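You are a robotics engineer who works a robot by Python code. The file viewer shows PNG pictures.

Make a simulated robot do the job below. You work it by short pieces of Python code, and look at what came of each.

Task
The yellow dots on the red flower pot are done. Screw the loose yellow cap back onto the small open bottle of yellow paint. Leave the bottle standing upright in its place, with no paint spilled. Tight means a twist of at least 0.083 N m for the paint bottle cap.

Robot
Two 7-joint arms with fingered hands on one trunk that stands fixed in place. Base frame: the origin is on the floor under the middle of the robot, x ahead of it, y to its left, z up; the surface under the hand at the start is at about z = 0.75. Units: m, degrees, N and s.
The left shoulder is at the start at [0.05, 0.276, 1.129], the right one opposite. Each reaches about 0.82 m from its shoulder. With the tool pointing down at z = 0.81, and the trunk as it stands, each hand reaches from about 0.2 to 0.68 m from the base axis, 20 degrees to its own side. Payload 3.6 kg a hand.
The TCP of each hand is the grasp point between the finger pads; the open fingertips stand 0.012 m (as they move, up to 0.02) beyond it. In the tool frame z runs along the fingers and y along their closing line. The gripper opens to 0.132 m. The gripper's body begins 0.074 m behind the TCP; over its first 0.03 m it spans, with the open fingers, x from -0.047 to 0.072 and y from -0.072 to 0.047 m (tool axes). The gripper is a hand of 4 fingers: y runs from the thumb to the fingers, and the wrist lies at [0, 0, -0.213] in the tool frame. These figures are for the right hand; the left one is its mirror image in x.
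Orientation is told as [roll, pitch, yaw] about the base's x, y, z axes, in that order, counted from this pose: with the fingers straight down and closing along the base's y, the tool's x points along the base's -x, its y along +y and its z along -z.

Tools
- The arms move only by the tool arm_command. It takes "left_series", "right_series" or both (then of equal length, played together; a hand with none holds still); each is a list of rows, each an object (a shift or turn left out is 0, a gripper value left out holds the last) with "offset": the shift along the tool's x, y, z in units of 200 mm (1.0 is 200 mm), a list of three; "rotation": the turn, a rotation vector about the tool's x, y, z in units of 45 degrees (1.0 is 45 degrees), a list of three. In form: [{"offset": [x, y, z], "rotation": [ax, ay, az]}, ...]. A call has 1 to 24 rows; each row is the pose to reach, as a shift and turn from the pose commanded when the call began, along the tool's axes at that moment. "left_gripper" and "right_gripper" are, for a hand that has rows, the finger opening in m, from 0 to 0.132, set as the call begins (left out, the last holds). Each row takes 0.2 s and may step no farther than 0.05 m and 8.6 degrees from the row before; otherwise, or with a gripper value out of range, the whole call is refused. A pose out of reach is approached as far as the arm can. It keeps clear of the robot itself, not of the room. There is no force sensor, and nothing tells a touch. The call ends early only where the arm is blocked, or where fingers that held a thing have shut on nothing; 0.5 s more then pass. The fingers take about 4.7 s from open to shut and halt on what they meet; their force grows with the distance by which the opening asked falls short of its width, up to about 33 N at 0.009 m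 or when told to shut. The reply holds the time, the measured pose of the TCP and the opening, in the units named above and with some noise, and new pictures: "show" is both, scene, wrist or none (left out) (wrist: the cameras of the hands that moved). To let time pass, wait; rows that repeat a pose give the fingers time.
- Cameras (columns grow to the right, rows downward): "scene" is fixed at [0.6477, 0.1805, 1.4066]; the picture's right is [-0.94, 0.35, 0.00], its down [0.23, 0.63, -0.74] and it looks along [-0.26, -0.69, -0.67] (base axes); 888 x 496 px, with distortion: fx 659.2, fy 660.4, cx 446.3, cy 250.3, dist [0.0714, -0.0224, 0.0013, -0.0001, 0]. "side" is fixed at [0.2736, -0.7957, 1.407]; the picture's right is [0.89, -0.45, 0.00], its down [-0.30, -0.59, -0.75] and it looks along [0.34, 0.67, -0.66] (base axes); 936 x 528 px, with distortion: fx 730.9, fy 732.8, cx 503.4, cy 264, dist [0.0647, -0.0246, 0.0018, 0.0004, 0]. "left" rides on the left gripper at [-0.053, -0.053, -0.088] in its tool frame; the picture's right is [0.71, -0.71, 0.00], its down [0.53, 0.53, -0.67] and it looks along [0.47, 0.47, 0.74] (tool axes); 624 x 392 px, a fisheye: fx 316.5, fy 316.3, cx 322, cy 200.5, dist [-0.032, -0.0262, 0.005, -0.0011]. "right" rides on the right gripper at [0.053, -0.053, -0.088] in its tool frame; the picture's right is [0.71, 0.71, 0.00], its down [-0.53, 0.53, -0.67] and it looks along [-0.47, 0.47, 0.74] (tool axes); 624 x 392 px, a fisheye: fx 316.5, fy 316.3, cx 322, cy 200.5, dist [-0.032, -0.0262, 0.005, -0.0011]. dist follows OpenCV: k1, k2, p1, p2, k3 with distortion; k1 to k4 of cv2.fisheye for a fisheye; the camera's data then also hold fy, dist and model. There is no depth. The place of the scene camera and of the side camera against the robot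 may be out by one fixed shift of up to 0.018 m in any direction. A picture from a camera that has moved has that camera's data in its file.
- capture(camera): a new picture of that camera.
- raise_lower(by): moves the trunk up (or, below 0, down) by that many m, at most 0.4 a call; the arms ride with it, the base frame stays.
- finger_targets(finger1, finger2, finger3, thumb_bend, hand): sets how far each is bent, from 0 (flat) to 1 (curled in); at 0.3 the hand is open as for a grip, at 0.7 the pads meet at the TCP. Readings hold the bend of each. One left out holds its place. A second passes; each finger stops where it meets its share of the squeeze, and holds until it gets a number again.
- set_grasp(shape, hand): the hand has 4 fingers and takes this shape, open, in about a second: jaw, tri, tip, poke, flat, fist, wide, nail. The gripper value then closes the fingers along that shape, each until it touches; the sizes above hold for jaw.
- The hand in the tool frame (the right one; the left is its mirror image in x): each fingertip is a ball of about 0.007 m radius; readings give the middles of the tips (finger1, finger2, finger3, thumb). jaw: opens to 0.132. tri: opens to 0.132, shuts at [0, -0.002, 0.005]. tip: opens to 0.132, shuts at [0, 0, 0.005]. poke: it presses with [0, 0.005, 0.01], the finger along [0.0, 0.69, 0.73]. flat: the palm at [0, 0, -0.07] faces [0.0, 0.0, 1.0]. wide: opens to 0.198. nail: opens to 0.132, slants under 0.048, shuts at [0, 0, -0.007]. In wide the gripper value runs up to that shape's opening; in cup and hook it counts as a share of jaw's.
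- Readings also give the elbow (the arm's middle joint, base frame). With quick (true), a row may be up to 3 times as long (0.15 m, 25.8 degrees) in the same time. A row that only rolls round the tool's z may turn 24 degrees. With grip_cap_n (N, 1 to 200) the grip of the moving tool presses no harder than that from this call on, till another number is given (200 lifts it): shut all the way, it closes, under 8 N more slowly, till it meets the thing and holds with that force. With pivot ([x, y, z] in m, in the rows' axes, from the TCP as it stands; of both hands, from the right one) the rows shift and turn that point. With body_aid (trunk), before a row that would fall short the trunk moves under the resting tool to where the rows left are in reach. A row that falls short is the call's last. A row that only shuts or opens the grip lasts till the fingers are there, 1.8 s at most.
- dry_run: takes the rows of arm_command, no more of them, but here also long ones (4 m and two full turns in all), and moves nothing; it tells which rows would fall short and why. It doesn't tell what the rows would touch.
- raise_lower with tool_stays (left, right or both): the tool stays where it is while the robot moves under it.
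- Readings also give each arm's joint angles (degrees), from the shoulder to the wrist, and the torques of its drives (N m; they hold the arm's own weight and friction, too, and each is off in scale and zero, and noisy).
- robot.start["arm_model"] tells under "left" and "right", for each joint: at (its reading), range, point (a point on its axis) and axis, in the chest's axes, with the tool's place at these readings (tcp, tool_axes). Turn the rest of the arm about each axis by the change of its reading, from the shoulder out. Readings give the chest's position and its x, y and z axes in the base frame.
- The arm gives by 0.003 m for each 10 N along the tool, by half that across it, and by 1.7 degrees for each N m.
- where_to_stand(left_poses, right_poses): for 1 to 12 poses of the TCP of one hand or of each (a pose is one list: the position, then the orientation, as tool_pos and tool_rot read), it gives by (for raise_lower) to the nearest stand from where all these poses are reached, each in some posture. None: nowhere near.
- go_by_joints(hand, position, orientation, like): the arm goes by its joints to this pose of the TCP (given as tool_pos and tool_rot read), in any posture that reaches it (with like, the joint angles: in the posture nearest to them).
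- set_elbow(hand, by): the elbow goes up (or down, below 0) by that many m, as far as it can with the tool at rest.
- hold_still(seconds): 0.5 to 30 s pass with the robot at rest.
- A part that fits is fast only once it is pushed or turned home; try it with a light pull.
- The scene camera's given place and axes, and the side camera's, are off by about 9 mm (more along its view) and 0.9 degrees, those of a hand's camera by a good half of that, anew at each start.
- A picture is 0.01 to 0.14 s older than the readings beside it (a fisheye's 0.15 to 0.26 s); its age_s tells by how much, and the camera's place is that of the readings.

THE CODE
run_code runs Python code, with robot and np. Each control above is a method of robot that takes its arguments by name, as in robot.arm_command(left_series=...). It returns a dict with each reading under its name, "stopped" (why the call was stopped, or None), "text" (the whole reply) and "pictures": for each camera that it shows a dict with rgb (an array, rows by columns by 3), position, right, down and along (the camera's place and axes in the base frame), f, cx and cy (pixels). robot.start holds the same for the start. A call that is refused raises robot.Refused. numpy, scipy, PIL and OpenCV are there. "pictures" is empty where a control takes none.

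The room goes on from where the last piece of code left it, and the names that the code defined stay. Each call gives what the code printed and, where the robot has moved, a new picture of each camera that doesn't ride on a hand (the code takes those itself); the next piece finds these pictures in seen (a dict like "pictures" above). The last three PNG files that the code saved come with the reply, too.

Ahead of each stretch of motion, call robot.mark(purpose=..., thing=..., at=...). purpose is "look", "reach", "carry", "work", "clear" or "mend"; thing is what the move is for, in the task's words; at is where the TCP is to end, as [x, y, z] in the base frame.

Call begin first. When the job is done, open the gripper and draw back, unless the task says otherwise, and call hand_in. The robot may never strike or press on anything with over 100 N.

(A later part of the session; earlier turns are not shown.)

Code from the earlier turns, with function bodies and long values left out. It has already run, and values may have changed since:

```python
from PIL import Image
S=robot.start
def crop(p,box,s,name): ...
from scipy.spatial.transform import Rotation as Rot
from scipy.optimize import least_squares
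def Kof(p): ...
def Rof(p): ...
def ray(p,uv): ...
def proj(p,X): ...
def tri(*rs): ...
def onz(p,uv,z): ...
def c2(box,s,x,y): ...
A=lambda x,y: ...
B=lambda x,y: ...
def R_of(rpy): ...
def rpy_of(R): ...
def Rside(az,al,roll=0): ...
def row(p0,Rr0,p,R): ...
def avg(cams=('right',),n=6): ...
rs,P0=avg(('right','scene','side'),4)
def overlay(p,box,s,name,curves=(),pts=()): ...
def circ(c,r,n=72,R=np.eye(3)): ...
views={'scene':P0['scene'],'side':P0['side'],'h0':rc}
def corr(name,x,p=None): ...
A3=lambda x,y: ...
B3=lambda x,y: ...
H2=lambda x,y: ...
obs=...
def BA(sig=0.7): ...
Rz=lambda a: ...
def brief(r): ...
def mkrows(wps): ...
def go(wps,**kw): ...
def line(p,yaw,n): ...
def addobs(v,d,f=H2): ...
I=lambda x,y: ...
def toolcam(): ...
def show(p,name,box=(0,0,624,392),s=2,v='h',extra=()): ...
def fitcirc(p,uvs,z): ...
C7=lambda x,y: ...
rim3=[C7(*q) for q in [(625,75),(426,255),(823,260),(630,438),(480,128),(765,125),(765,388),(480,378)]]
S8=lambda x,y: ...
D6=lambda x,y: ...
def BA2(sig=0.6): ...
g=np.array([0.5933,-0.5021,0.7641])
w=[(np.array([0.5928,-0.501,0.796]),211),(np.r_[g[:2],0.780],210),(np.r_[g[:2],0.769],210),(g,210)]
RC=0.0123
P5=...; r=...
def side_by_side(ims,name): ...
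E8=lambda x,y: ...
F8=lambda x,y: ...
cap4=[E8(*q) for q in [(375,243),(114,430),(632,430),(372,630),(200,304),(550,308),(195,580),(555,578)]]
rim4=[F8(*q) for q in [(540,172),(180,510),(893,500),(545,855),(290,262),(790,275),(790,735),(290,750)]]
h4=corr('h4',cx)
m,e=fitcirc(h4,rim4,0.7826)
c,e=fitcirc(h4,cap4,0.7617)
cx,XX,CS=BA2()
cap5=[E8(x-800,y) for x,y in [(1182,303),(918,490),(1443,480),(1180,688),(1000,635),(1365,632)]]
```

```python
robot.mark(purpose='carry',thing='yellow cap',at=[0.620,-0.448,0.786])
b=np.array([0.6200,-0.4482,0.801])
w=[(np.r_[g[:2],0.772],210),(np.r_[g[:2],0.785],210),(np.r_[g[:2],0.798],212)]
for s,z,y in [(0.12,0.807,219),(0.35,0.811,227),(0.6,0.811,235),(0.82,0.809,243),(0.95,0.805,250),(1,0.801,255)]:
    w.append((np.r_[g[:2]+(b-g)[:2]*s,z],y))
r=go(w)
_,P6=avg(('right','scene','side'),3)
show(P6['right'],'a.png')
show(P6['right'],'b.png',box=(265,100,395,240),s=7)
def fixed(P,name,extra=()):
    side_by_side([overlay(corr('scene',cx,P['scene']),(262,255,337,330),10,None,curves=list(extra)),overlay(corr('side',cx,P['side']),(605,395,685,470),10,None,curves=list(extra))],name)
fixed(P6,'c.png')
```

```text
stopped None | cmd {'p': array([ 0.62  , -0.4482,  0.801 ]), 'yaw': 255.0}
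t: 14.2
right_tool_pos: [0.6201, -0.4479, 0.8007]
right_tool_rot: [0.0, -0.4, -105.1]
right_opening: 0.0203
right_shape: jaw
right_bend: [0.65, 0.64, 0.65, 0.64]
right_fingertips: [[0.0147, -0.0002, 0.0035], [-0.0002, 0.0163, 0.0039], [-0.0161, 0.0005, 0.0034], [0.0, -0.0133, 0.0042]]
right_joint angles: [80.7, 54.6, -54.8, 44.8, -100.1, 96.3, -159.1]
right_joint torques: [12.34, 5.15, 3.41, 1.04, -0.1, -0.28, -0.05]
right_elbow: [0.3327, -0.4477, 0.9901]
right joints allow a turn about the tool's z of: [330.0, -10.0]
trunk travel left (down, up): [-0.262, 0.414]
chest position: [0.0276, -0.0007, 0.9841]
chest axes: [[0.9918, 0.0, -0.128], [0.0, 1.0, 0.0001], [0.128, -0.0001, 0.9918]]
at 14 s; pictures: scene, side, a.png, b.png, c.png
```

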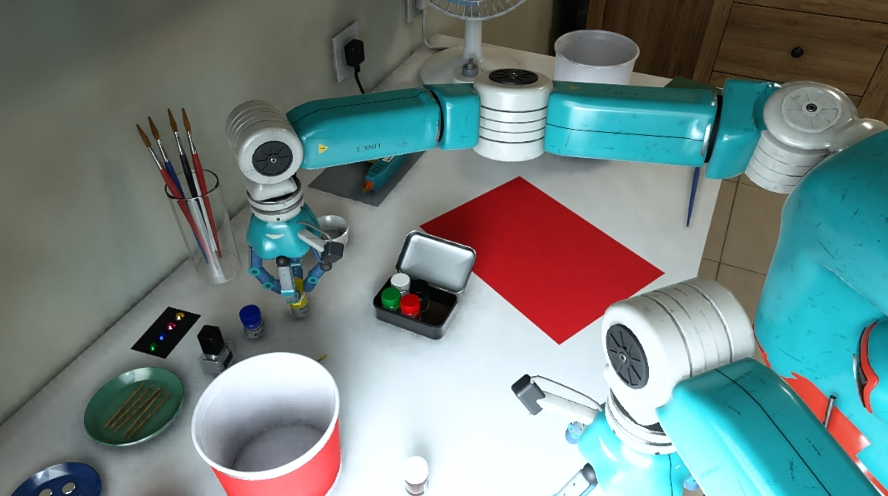

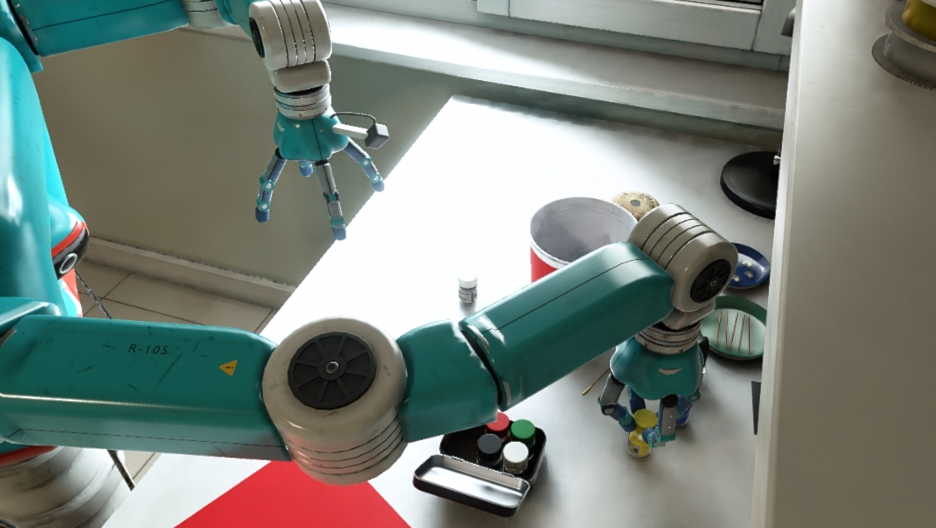

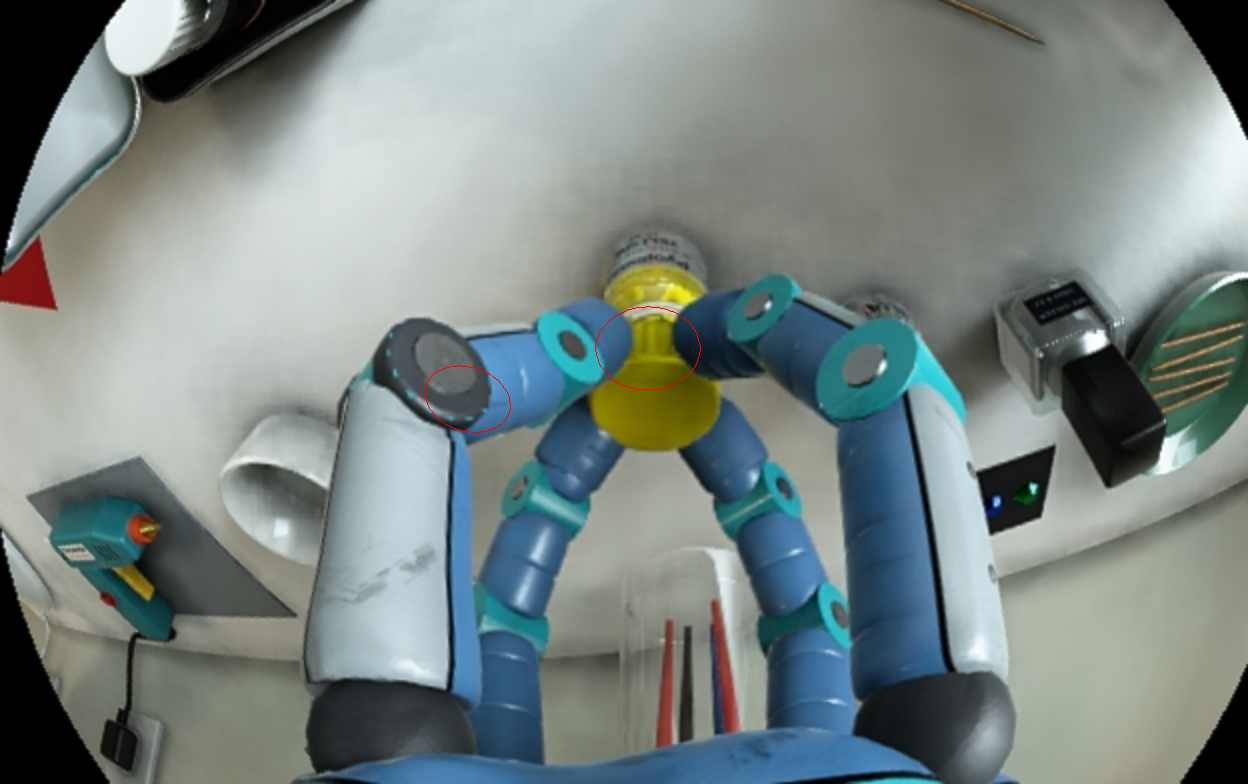

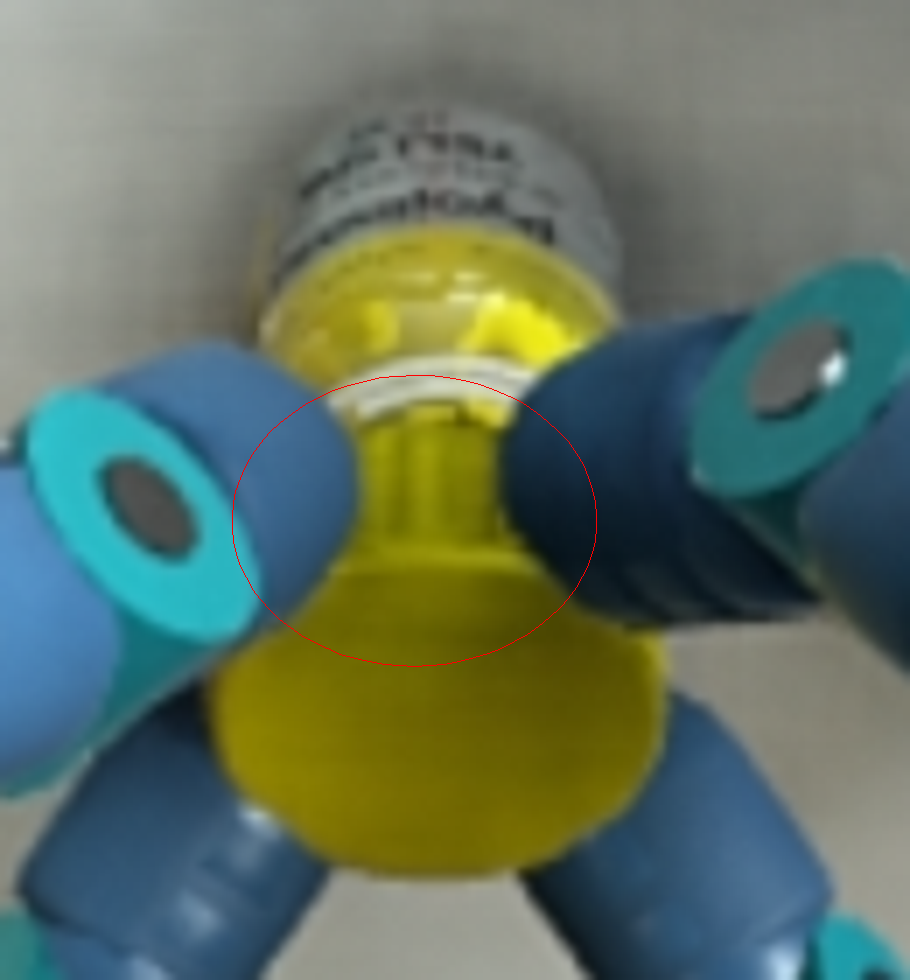

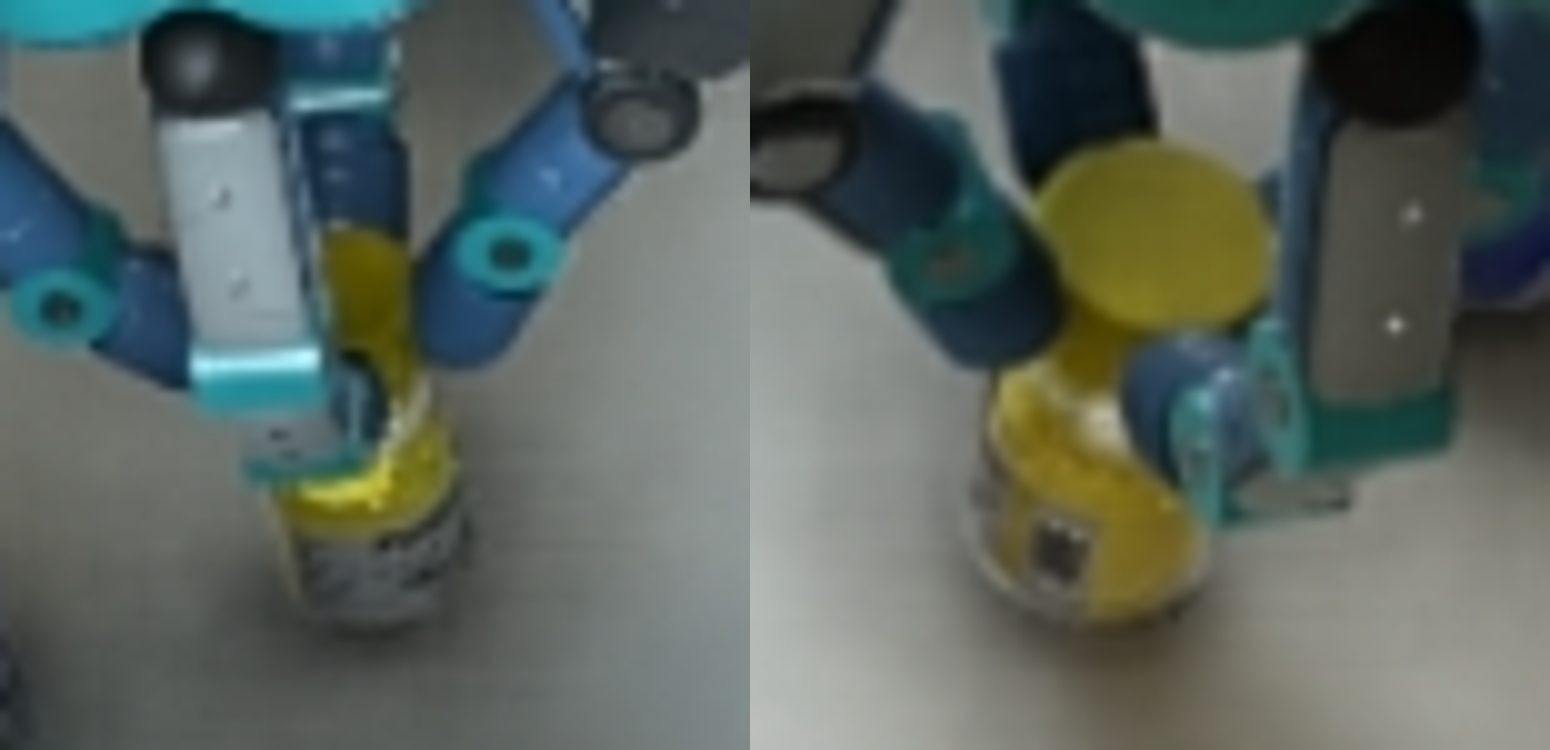

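```python
G7=lambda x,y:c2((265,100),7,x,y); SD=lambda x,y:c2((605,395),10,x-750,y); SC=lambda x,y:c2((262,255),10,x,y)
h6=corr('h',cx,P6['right'])
cap6=[G7(*q) for q in [(440,544),(208,700),(668,695),(438,879),(285,835),(595,832)]]
for z in [0.8005,0.8015,0.8025]: print('hand',z,fitcirc(h6,cap6,z),' side',onz(CS['side'],SD(1155,234),z))
print(tri(ray(h6,proj(h6,np.r_[fitcirc(h6,cap6,0.8015)[0][:2],0.8015])[0]),ray(CS['side'],SD(1155,234))))
def fitfix(p,uvs,z,r,c0):
    X=np.array([onz(p,uv,z) for uv in uvs])[:,:2]
    s=least_squares(lambda q:np.linalg.norm(X-q,axis=1)-r,c0); return s.x,np.abs(s.fun).max()
print('base',fitcirc(h6,[G7(*q) for q in [(440,101),(330,135),(550,135),(285,185),(598,185)]],0.751))
for z in [0.767,0.769,0.771]: print('labeltop',z,fitcirc(h6,[G7(*q) for q in [(440,227),(340,248),(540,250),(262,320),(618,320)]],z))
print('rim',fitfix(h6,[G7(*q) for q in [(440,357),(335,385),(535,375)]],0.7823,0.0107,XX['mouth'][:2]))
c6=onz(CS['side'],SD(1155,234),0.8015)
fixed(P6,'c.png',extra=[(circ(c6,RC),'red'),(circ(np.r_[XX['mouth'][:2],0.8015],RC),'cyan'),(circ(np.r_[XX['mouth'][:2],0.7505],0.0125),'cyan')])
print(P6['right']['position'],r['right_tool_pos'])
```

```text
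hand 0.8005 (array([ 0.6217, -0.4472,  0.0122]), np.float64(0.00020484583164719246))  side [ 0.6213 -0.4483  0.8005]
hand 0.8015 (array([ 0.6212, -0.4464,  0.0121]), np.float64(0.0002025240366831365))  side [ 0.6207 -0.4489  0.8015]
hand 0.8025 (array([ 0.6208, -0.4456,  0.012 ]), np.float64(0.00020020224171718275))  side [ 0.6202 -0.4495  0.8025]
(array([ 0.622 , -0.4478,  0.7996]), [0.00015588724951306438, 0.00015588724951320828])
base (array([ 0.6224, -0.4467,  0.0125]), np.float64(6.808031654186204e-05))
labeltop 0.767 (array([ 0.6229, -0.4482,  0.013 ]), np.float64(8.536563976448315e-05))
labeltop 0.769 (array([ 0.6222, -0.4471,  0.0128]), np.float64(8.396306839249072e-05))
labeltop 0.771 (array([ 0.6215, -0.4459,  0.0126]), np.float64(8.256049701282735e-05))
rim (array([ 0.6217, -0.4461]), np.float64(7.403533790448918e-05))
[ 0.5832 -0.3823  0.8878] [0.6201, -0.4479, 0.8007]
at 14 s; pictures: c.png
```

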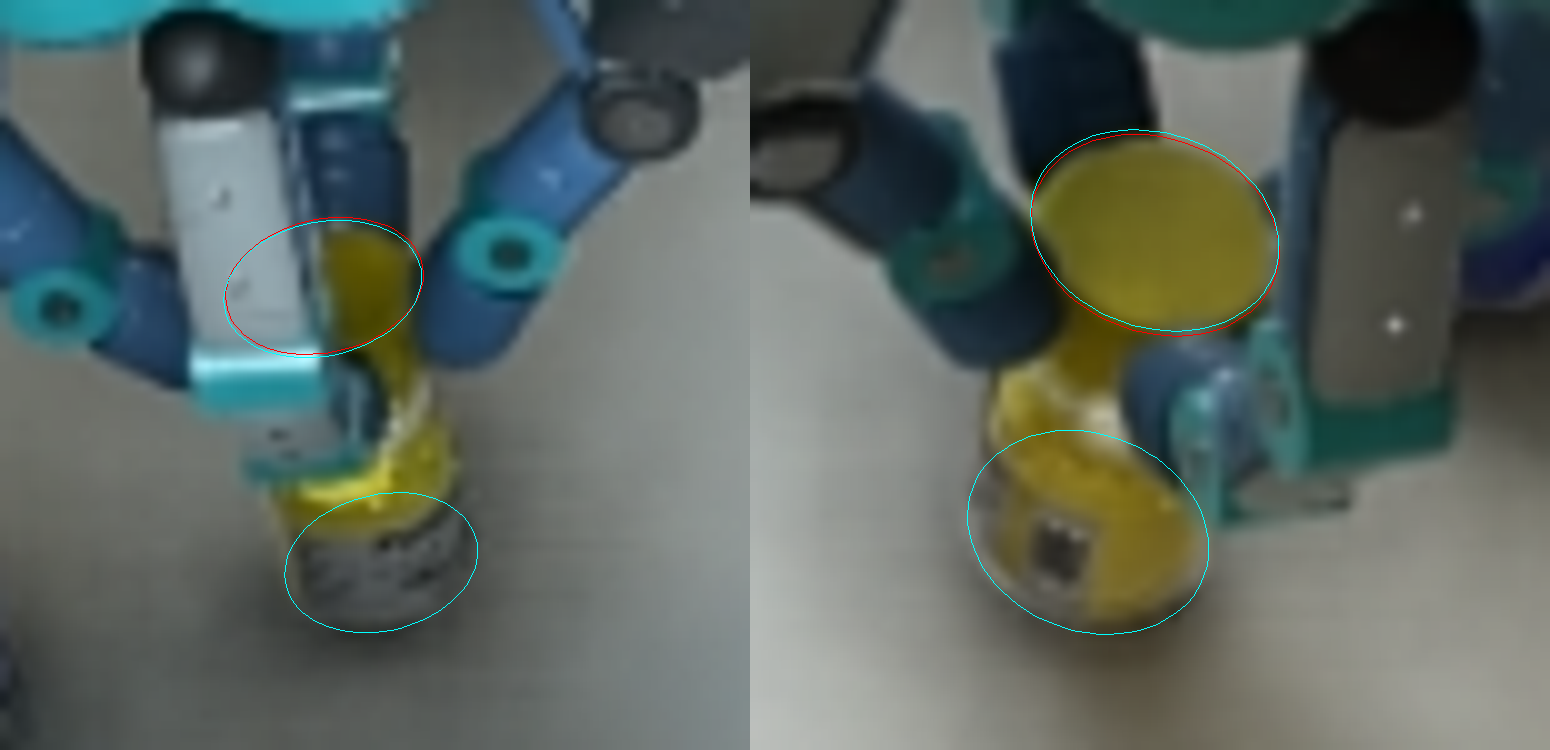

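```python
AM=S['arm_model']['right']
def fk(r):
    q=np.array(r['right_joint angles'])-np.array(AM['at']); T=np.eye(4); ax=[];pt=[]
    C=np.eye(4);C[:3,:3]=np.array(r['chest axes']).T;C[:3,3]=r['chest position'];T=C.copy()
    for i in range(7):
        a=np.array(AM['axis'][i]);a=a/np.linalg.norm(a);p=np.array(AM['point'][i])
        ax.append(T[:3,:3]@a);pt.append(T[:3,:3]@p+T[:3,3])
        M=np.eye(4);M[:3,:3]=Rot.from_rotvec(a*np.radians(q[i])).as_matrix();M[:3,3]=p-M[:3,:3]@p;T=T@M
    tcp=T[:3,:3]@np.array(AM['tcp'])+T[:3,3]
    return tcp,np.array([np.cross(a,tcp-p) for a,p in zip(ax,pt)])
tau0=np.array(r['right_joint torques'])
def force(r):
    tcp,J=fk(r); d=np.array(r['right_joint torques'])-tau0; W=np.array([1/.5,1/.5,1/.3,1/.3,1/.1,1/.1,0])
    print('dtau',d,'force on the thing',np.linalg.lstsq(J*W[:,None],d*W,rcond=None)[0],'fk',tcp)
print(fk(r))
b=np.array([0.6201,-0.4480])
r=go([(np.r_[b,z],255) for z in [0.797,0.793,0.790,0.7875,0.7855]]); force(r)
_,P7=avg(('right','scene','side'),3)
overlay(P7['right'],(265,100,395,240),7,'b.png'); fixed(P7,'c.png')
```

```text
(array([ 0.6194, -0.4493,  0.8024]), array([[ 0.2413,  0.1747,  0.5383],
       [-0.0999, -0.5583,  0.2086],
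       [ 0.1127,  0.1285,  0.2064],
       [ 0.0345,  0.2655,  0.0526],
       [-0.0212,  0.2105, -0.0006],
       [-0.2118, -0.0213,  0.    ],
       [ 0.    , -0.0001,  0.    ]]))
stopped None | cmd {'p': array([ 0.6201, -0.448 ,  0.7855]), 'yaw': 255.0}
t: 15.4
right_tool_pos: [0.62, -0.4473, 0.7896]
right_tool_rot: [0.2, -0.3, -105.2]
right_opening: 0.0212
right_shape: jaw
right_bend: [0.66, 0.64, 0.65, 0.65]
right_fingertips: [[0.0147, -0.0002, 0.0035], [0.0008, 0.0182, 0.0049], [-0.0161, 0.0005, 0.0034], [0.0001, -0.0131, 0.0039]]
right_joint angles: [79.5, 54.4, -54.9, 45.5, -100.2, 95.0, -158.5]
right_joint torques: [9.54, 4.1, 2.58, 1.55, 0.16, -0.27, 0.01]
right_elbow: [0.3295, -0.4475, 0.9816]
right joints allow a turn about the tool's z of: [330.0, -10.0]
trunk travel left (down, up): [-0.262, 0.414]
chest position: [0.0269, -0.0004, 0.9841]
chest axes: [[0.9919, -0.0001, -0.1272], [0.0, 1.0, -0.0003], [0.1272, 0.0003, 0.9919]]
dtau [-2.8  -1.05 -0.83  0.51  0.26  0.01  0.06] force on the thing [-0.2491  1.1567 -4.7266] fk [ 0.6191 -0.4476  0.7913]
at 15 s; pictures: scene, side, b.png, c.png
```

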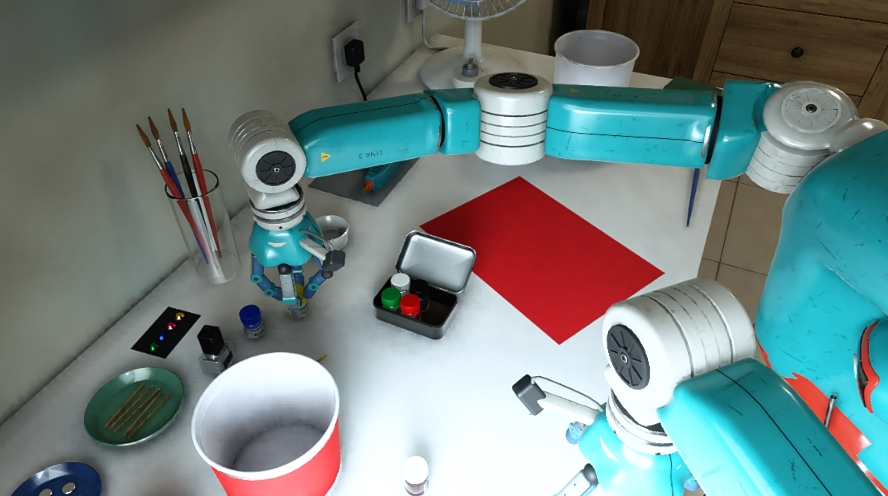

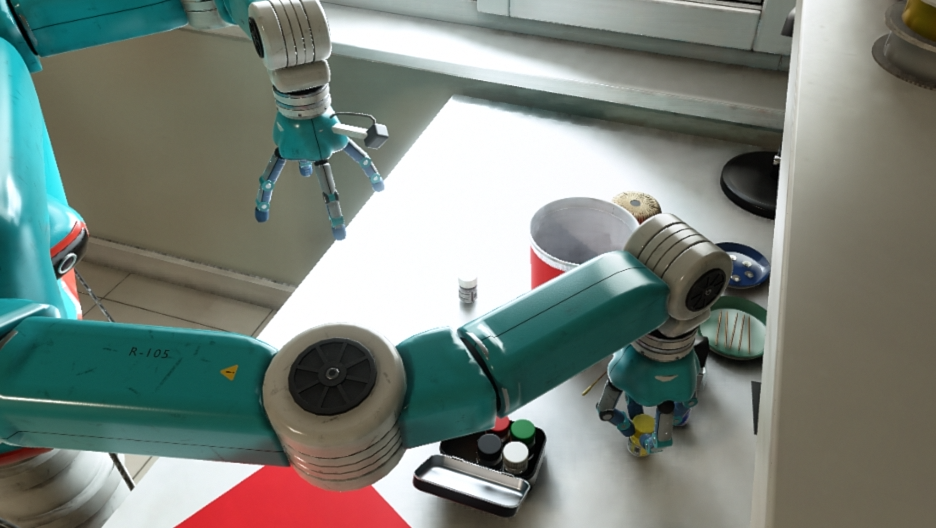

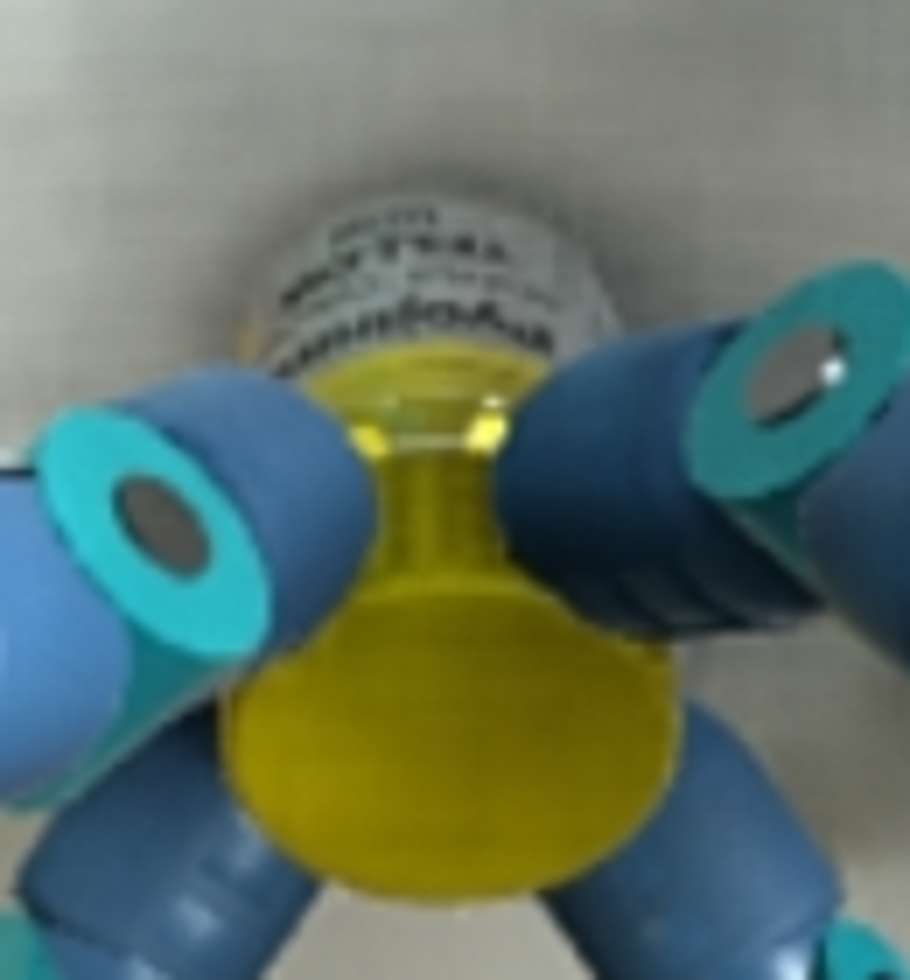

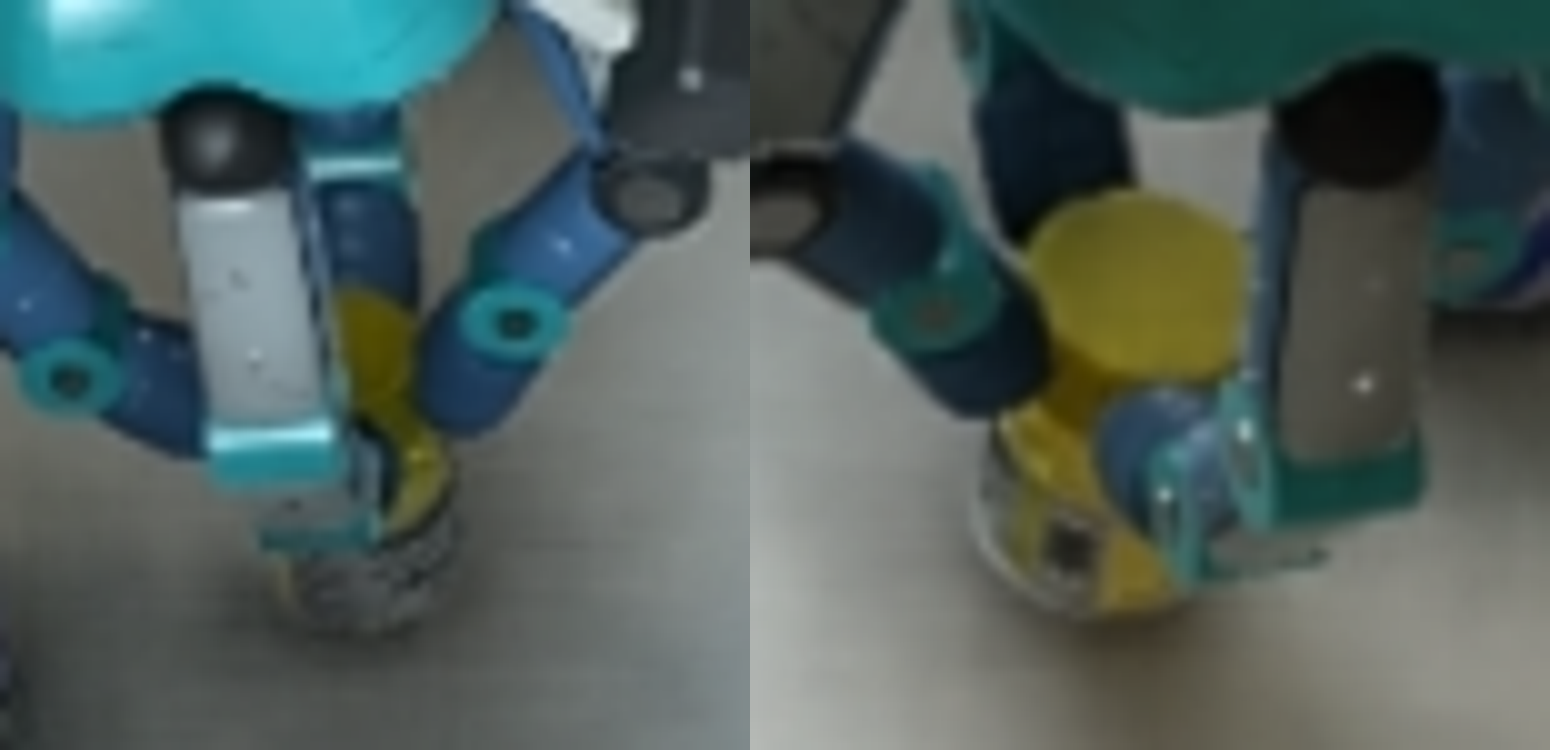

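```python
h7=corr('h',cx,P7['right'])
cap7=[G7(*q) for q in [(450,574),(220,730),(683,722),(450,905),(295,860),(612,857)]]
for z in [0.789,0.790,0.791,0.792]: print('hand',z,fitcirc(h7,cap7,z),' side',onz(CS['side'],SD(1145,286),z))
print('base',fitcirc(h7,[G7(*q) for q in [(432,193),(320,226),(545,226),(262,290),(605,295)]],0.751))
print('labeltop',fitfix(h7,[G7(*q) for q in [(440,341),(305,383),(550,365)]],0.769,0.0128,XX['mouth'][:2]))
c7=onz(CS['side'],SD(1145,286),0.7905)
ex=[(circ(c7,RC),'red'),(circ(np.r_[c7[:2],0.7505],0.0125),'cyan')]
fixed(P7,'c.png',extra=ex)
ch7=np.r_[fitcirc(h7,cap7,0.7905)[0][:2],0.7905]
overlay(h7,(265,100,395,240),7,'b.png',curves=[(circ(ch7,RC),'red'),(circ(ch7-[0,0,0.011],RC),'red'),(circ(np.r_[ch7[:2],0.751],0.0125),'cyan'),(circ(np.r_[ch7[:2],0.769],0.0128),'cyan')])
fixed(P0,'a.png',extra=ex)
```

```text
hand 0.789 (array([ 0.623 , -0.4479,  0.0125]), np.float64(0.00025074423382346125))  side [ 0.6231 -0.4467  0.789 ]
hand 0.79 (array([ 0.6225, -0.4471,  0.0124]), np.float64(0.0002478982349191222))  side [ 0.6225 -0.4473  0.79  ]
hand 0.791 (array([ 0.622 , -0.4463,  0.0122]), np.float64(0.0002450522360282516))  side [ 0.622  -0.4478  0.791 ]
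hand 0.792 (array([ 0.6215, -0.4455,  0.0121]), np.float64(0.00024220623712773587))  side [ 0.6214 -0.4484  0.792 ]
base (array([ 0.622 , -0.4472,  0.0124]), np.float64(3.7188691432826423e-05))
labeltop (array([ 0.6224, -0.4474]), np.float64(2.0150332592385953e-05))
at 15 s; pictures: c.png, b.png, a.png
```

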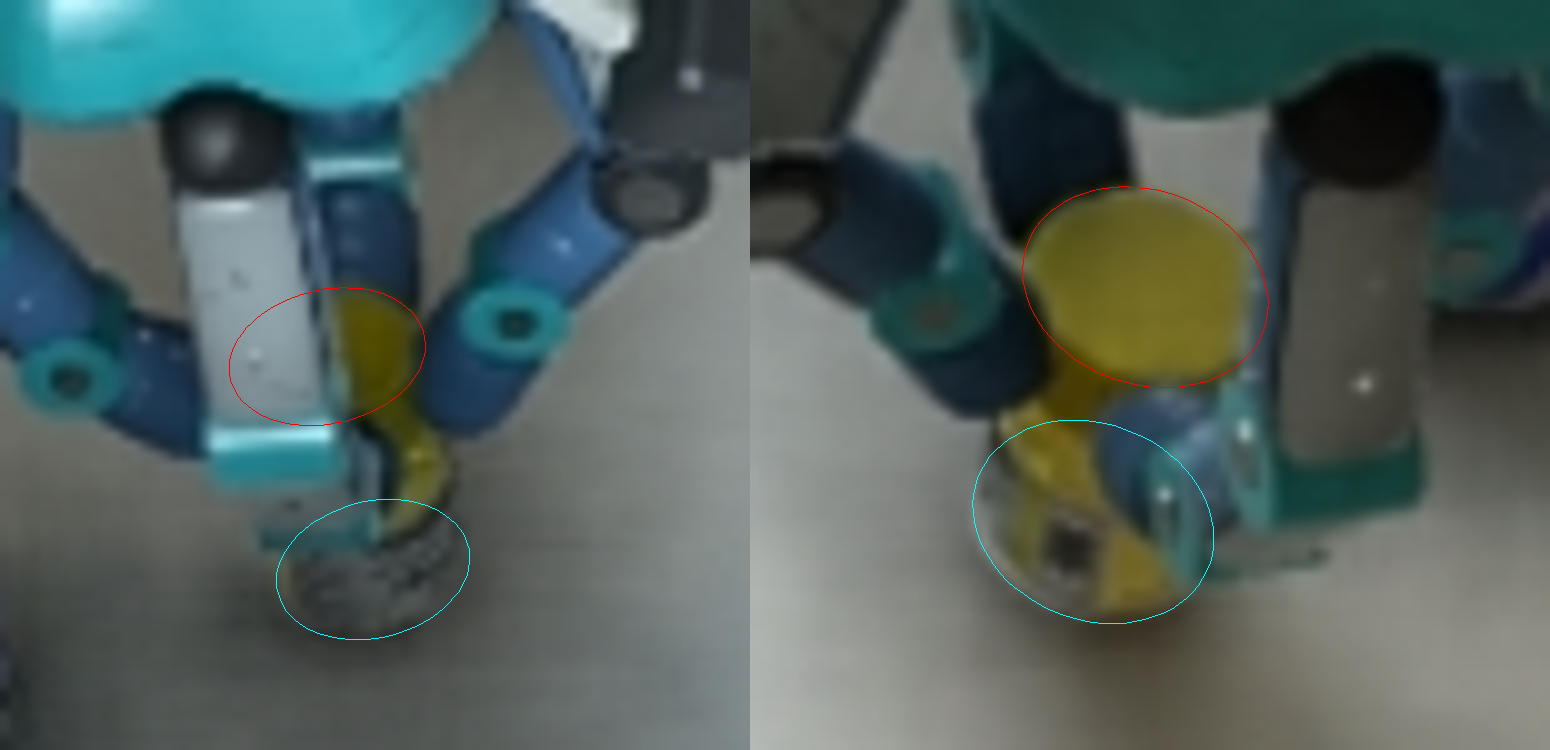

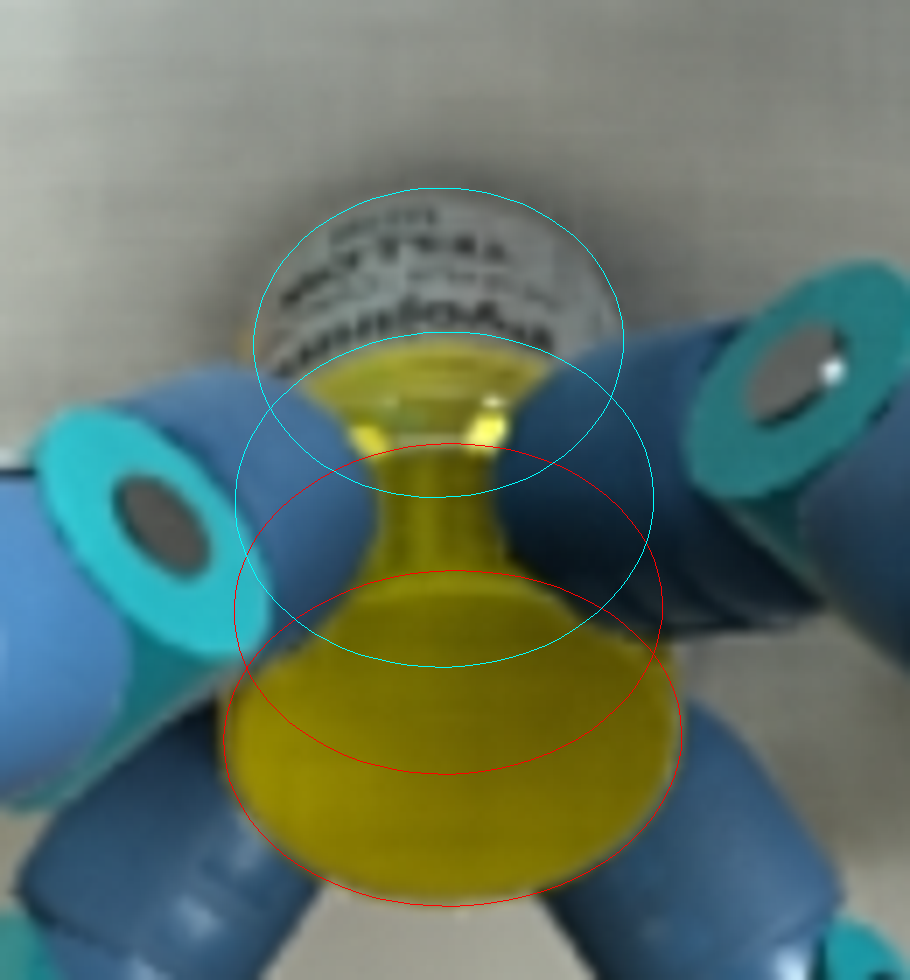

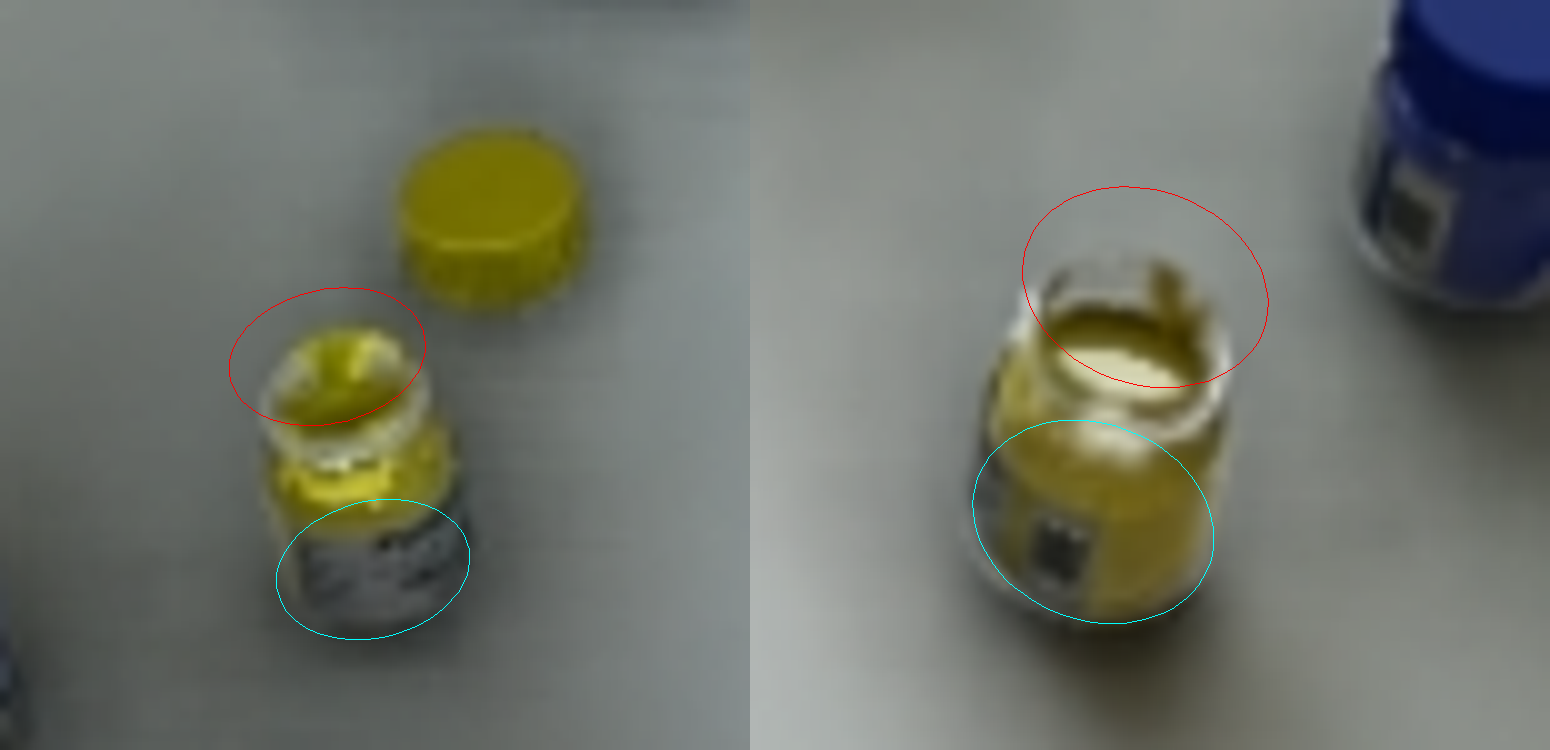

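```python
o,d=ray(CS['scene'],(298,167)); X=o+d*(-0.4623-o[1])/d[1]; print('housing',X-[0.4892,-0.4623,0.8528])
rimpx=[H2(*q) for q in [(330,378),(440,358),(385,398),(415,338),(345,394),(425,383)]]
for z in [0.88,0.89,0.90,0.91]: print(z,fitcirc(CS['scene'],rimpx,z))
print('base',fitcirc(CS['scene'],[H2(*q) for q in [(395,552),(430,568),(465,557),(483,525)]],0.751))
print('base near',onz(h6,H2(700,548),0.751), fitcirc(CS['h4'],[H2(*q) for q in [(1055,408),(1085,384),(1120,378),(1150,392),(1165,410)]],0.751))
ax=np.array([0.6221,-0.4477])
def at(yaw,z):
    y=np.radians(yaw); return (np.r_[ax-0.001*np.array([-np.sin(y),np.cos(y)]),z],yaw)
w=[at(255-8*i,0.7855-0.0025*i/18) for i in range(1,19)]
print(robot.dry_run(right_series=mkrows(w))['text'])
```

```text
housing [ 0.0997 -0.      0.1105]
0.88 (array([ 0.7119, -0.5953,  0.034 ]), np.float64(0.0002376094049810623))
0.89 (array([ 0.7107, -0.5803,  0.0333]), np.float64(0.00023301576903714954))
0.9 (array([ 0.7095, -0.5654,  0.0326]), np.float64(0.00022842213311526083))
0.91 (array([ 0.7083, -0.5504,  0.032 ]), np.float64(0.00022382849709969704))
base (array([ 0.7103, -0.5677,  0.0302]), np.float64(0.00018607107032737533))
base near [ 0.6967 -0.5398  0.751 ] (array([ 0.709 , -0.5737,  0.0362]), np.float64(0.0017192524552144192))
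every row is in reach
right fingertips at the last pose, as now bent (base frame): [[0.628, -0.461, 0.779], [0.606, -0.453, 0.778], [0.617, -0.432, 0.779], [0.635, -0.442, 0.779]]
at 15 s; pictures: scene, side
```

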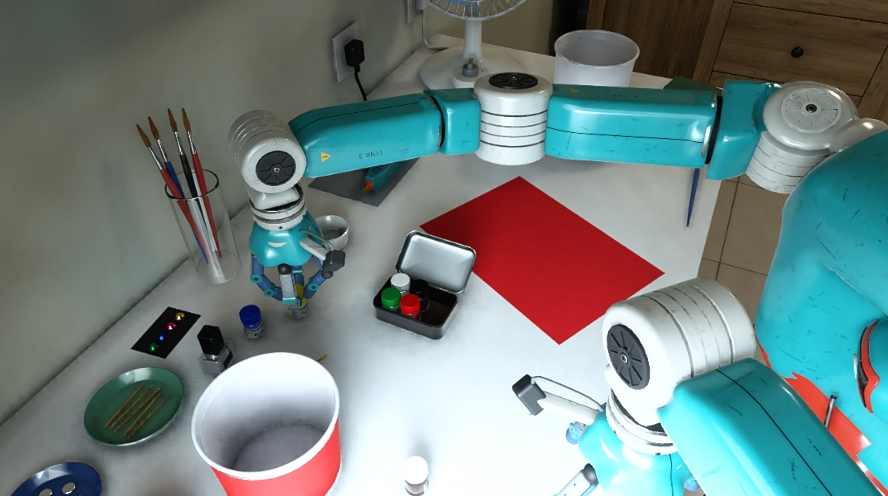

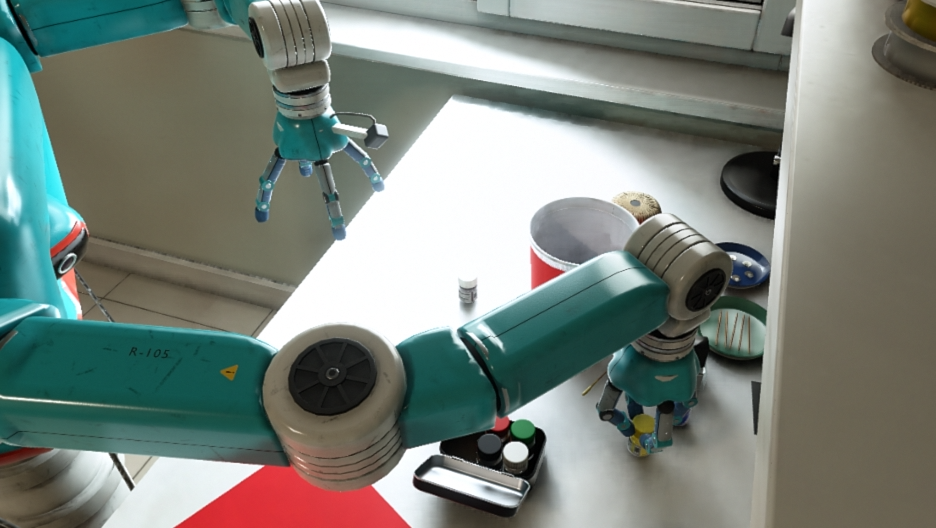

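```python
robot.mark(purpose='work',thing='yellow cap',at=[0.622,-0.448,0.786])
r=go(w); force(r)
_,P8=avg(('right','scene','side'),3)
overlay(P8['right'],(0,0,624,392),2,'a.png');overlay(P8['right'],(265,100,395,240),7,'b.png'); fixed(P8,'c.png',extra=ex)
```

```text
stopped None | cmd {'p': array([ 0.623 , -0.4473,  0.783 ]), 'yaw': 111.0}
t: 19.4
right_tool_pos: [0.6234, -0.4459, 0.7881]
right_tool_rot: [-0.1, 0.2, 111.3]
right_opening: 0.0212
right_shape: jaw
right_bend: [0.66, 0.64, 0.66, 0.65]
right_fingertips: [[0.0147, -0.0002, 0.0035], [-0.0005, 0.0183, 0.0043], [-0.0153, 0.0002, 0.0043], [0.0001, -0.0131, 0.0039]]
right_joint angles: [78.4, 52.2, -49.1, 43.3, -105.3, 96.8, -16.5]
right_joint torques: [8.12, 3.99, 2.15, 1.17, 0.05, -0.22, 0.03]
right_elbow: [0.3359, -0.4402, 0.9765]
right joints allow a turn about the tool's z of: [190.0, -150.0]
trunk travel left (down, up): [-0.262, 0.414]
chest position: [0.0269, -0.0003, 0.9838]
chest axes: [[0.9919, -0.0001, -0.1274], [0.0, 1.0, -0.0004], [0.1274, 0.0004, 0.9919]]
dtau [-4.22 -1.16 -1.26  0.13  0.15  0.06  0.08] force on the thing [-0.3943  0.6253 -6.8452] fk [ 0.6226 -0.4467  0.7905]
at 19 s; pictures: scene, side, a.png, b.png, c.png
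```

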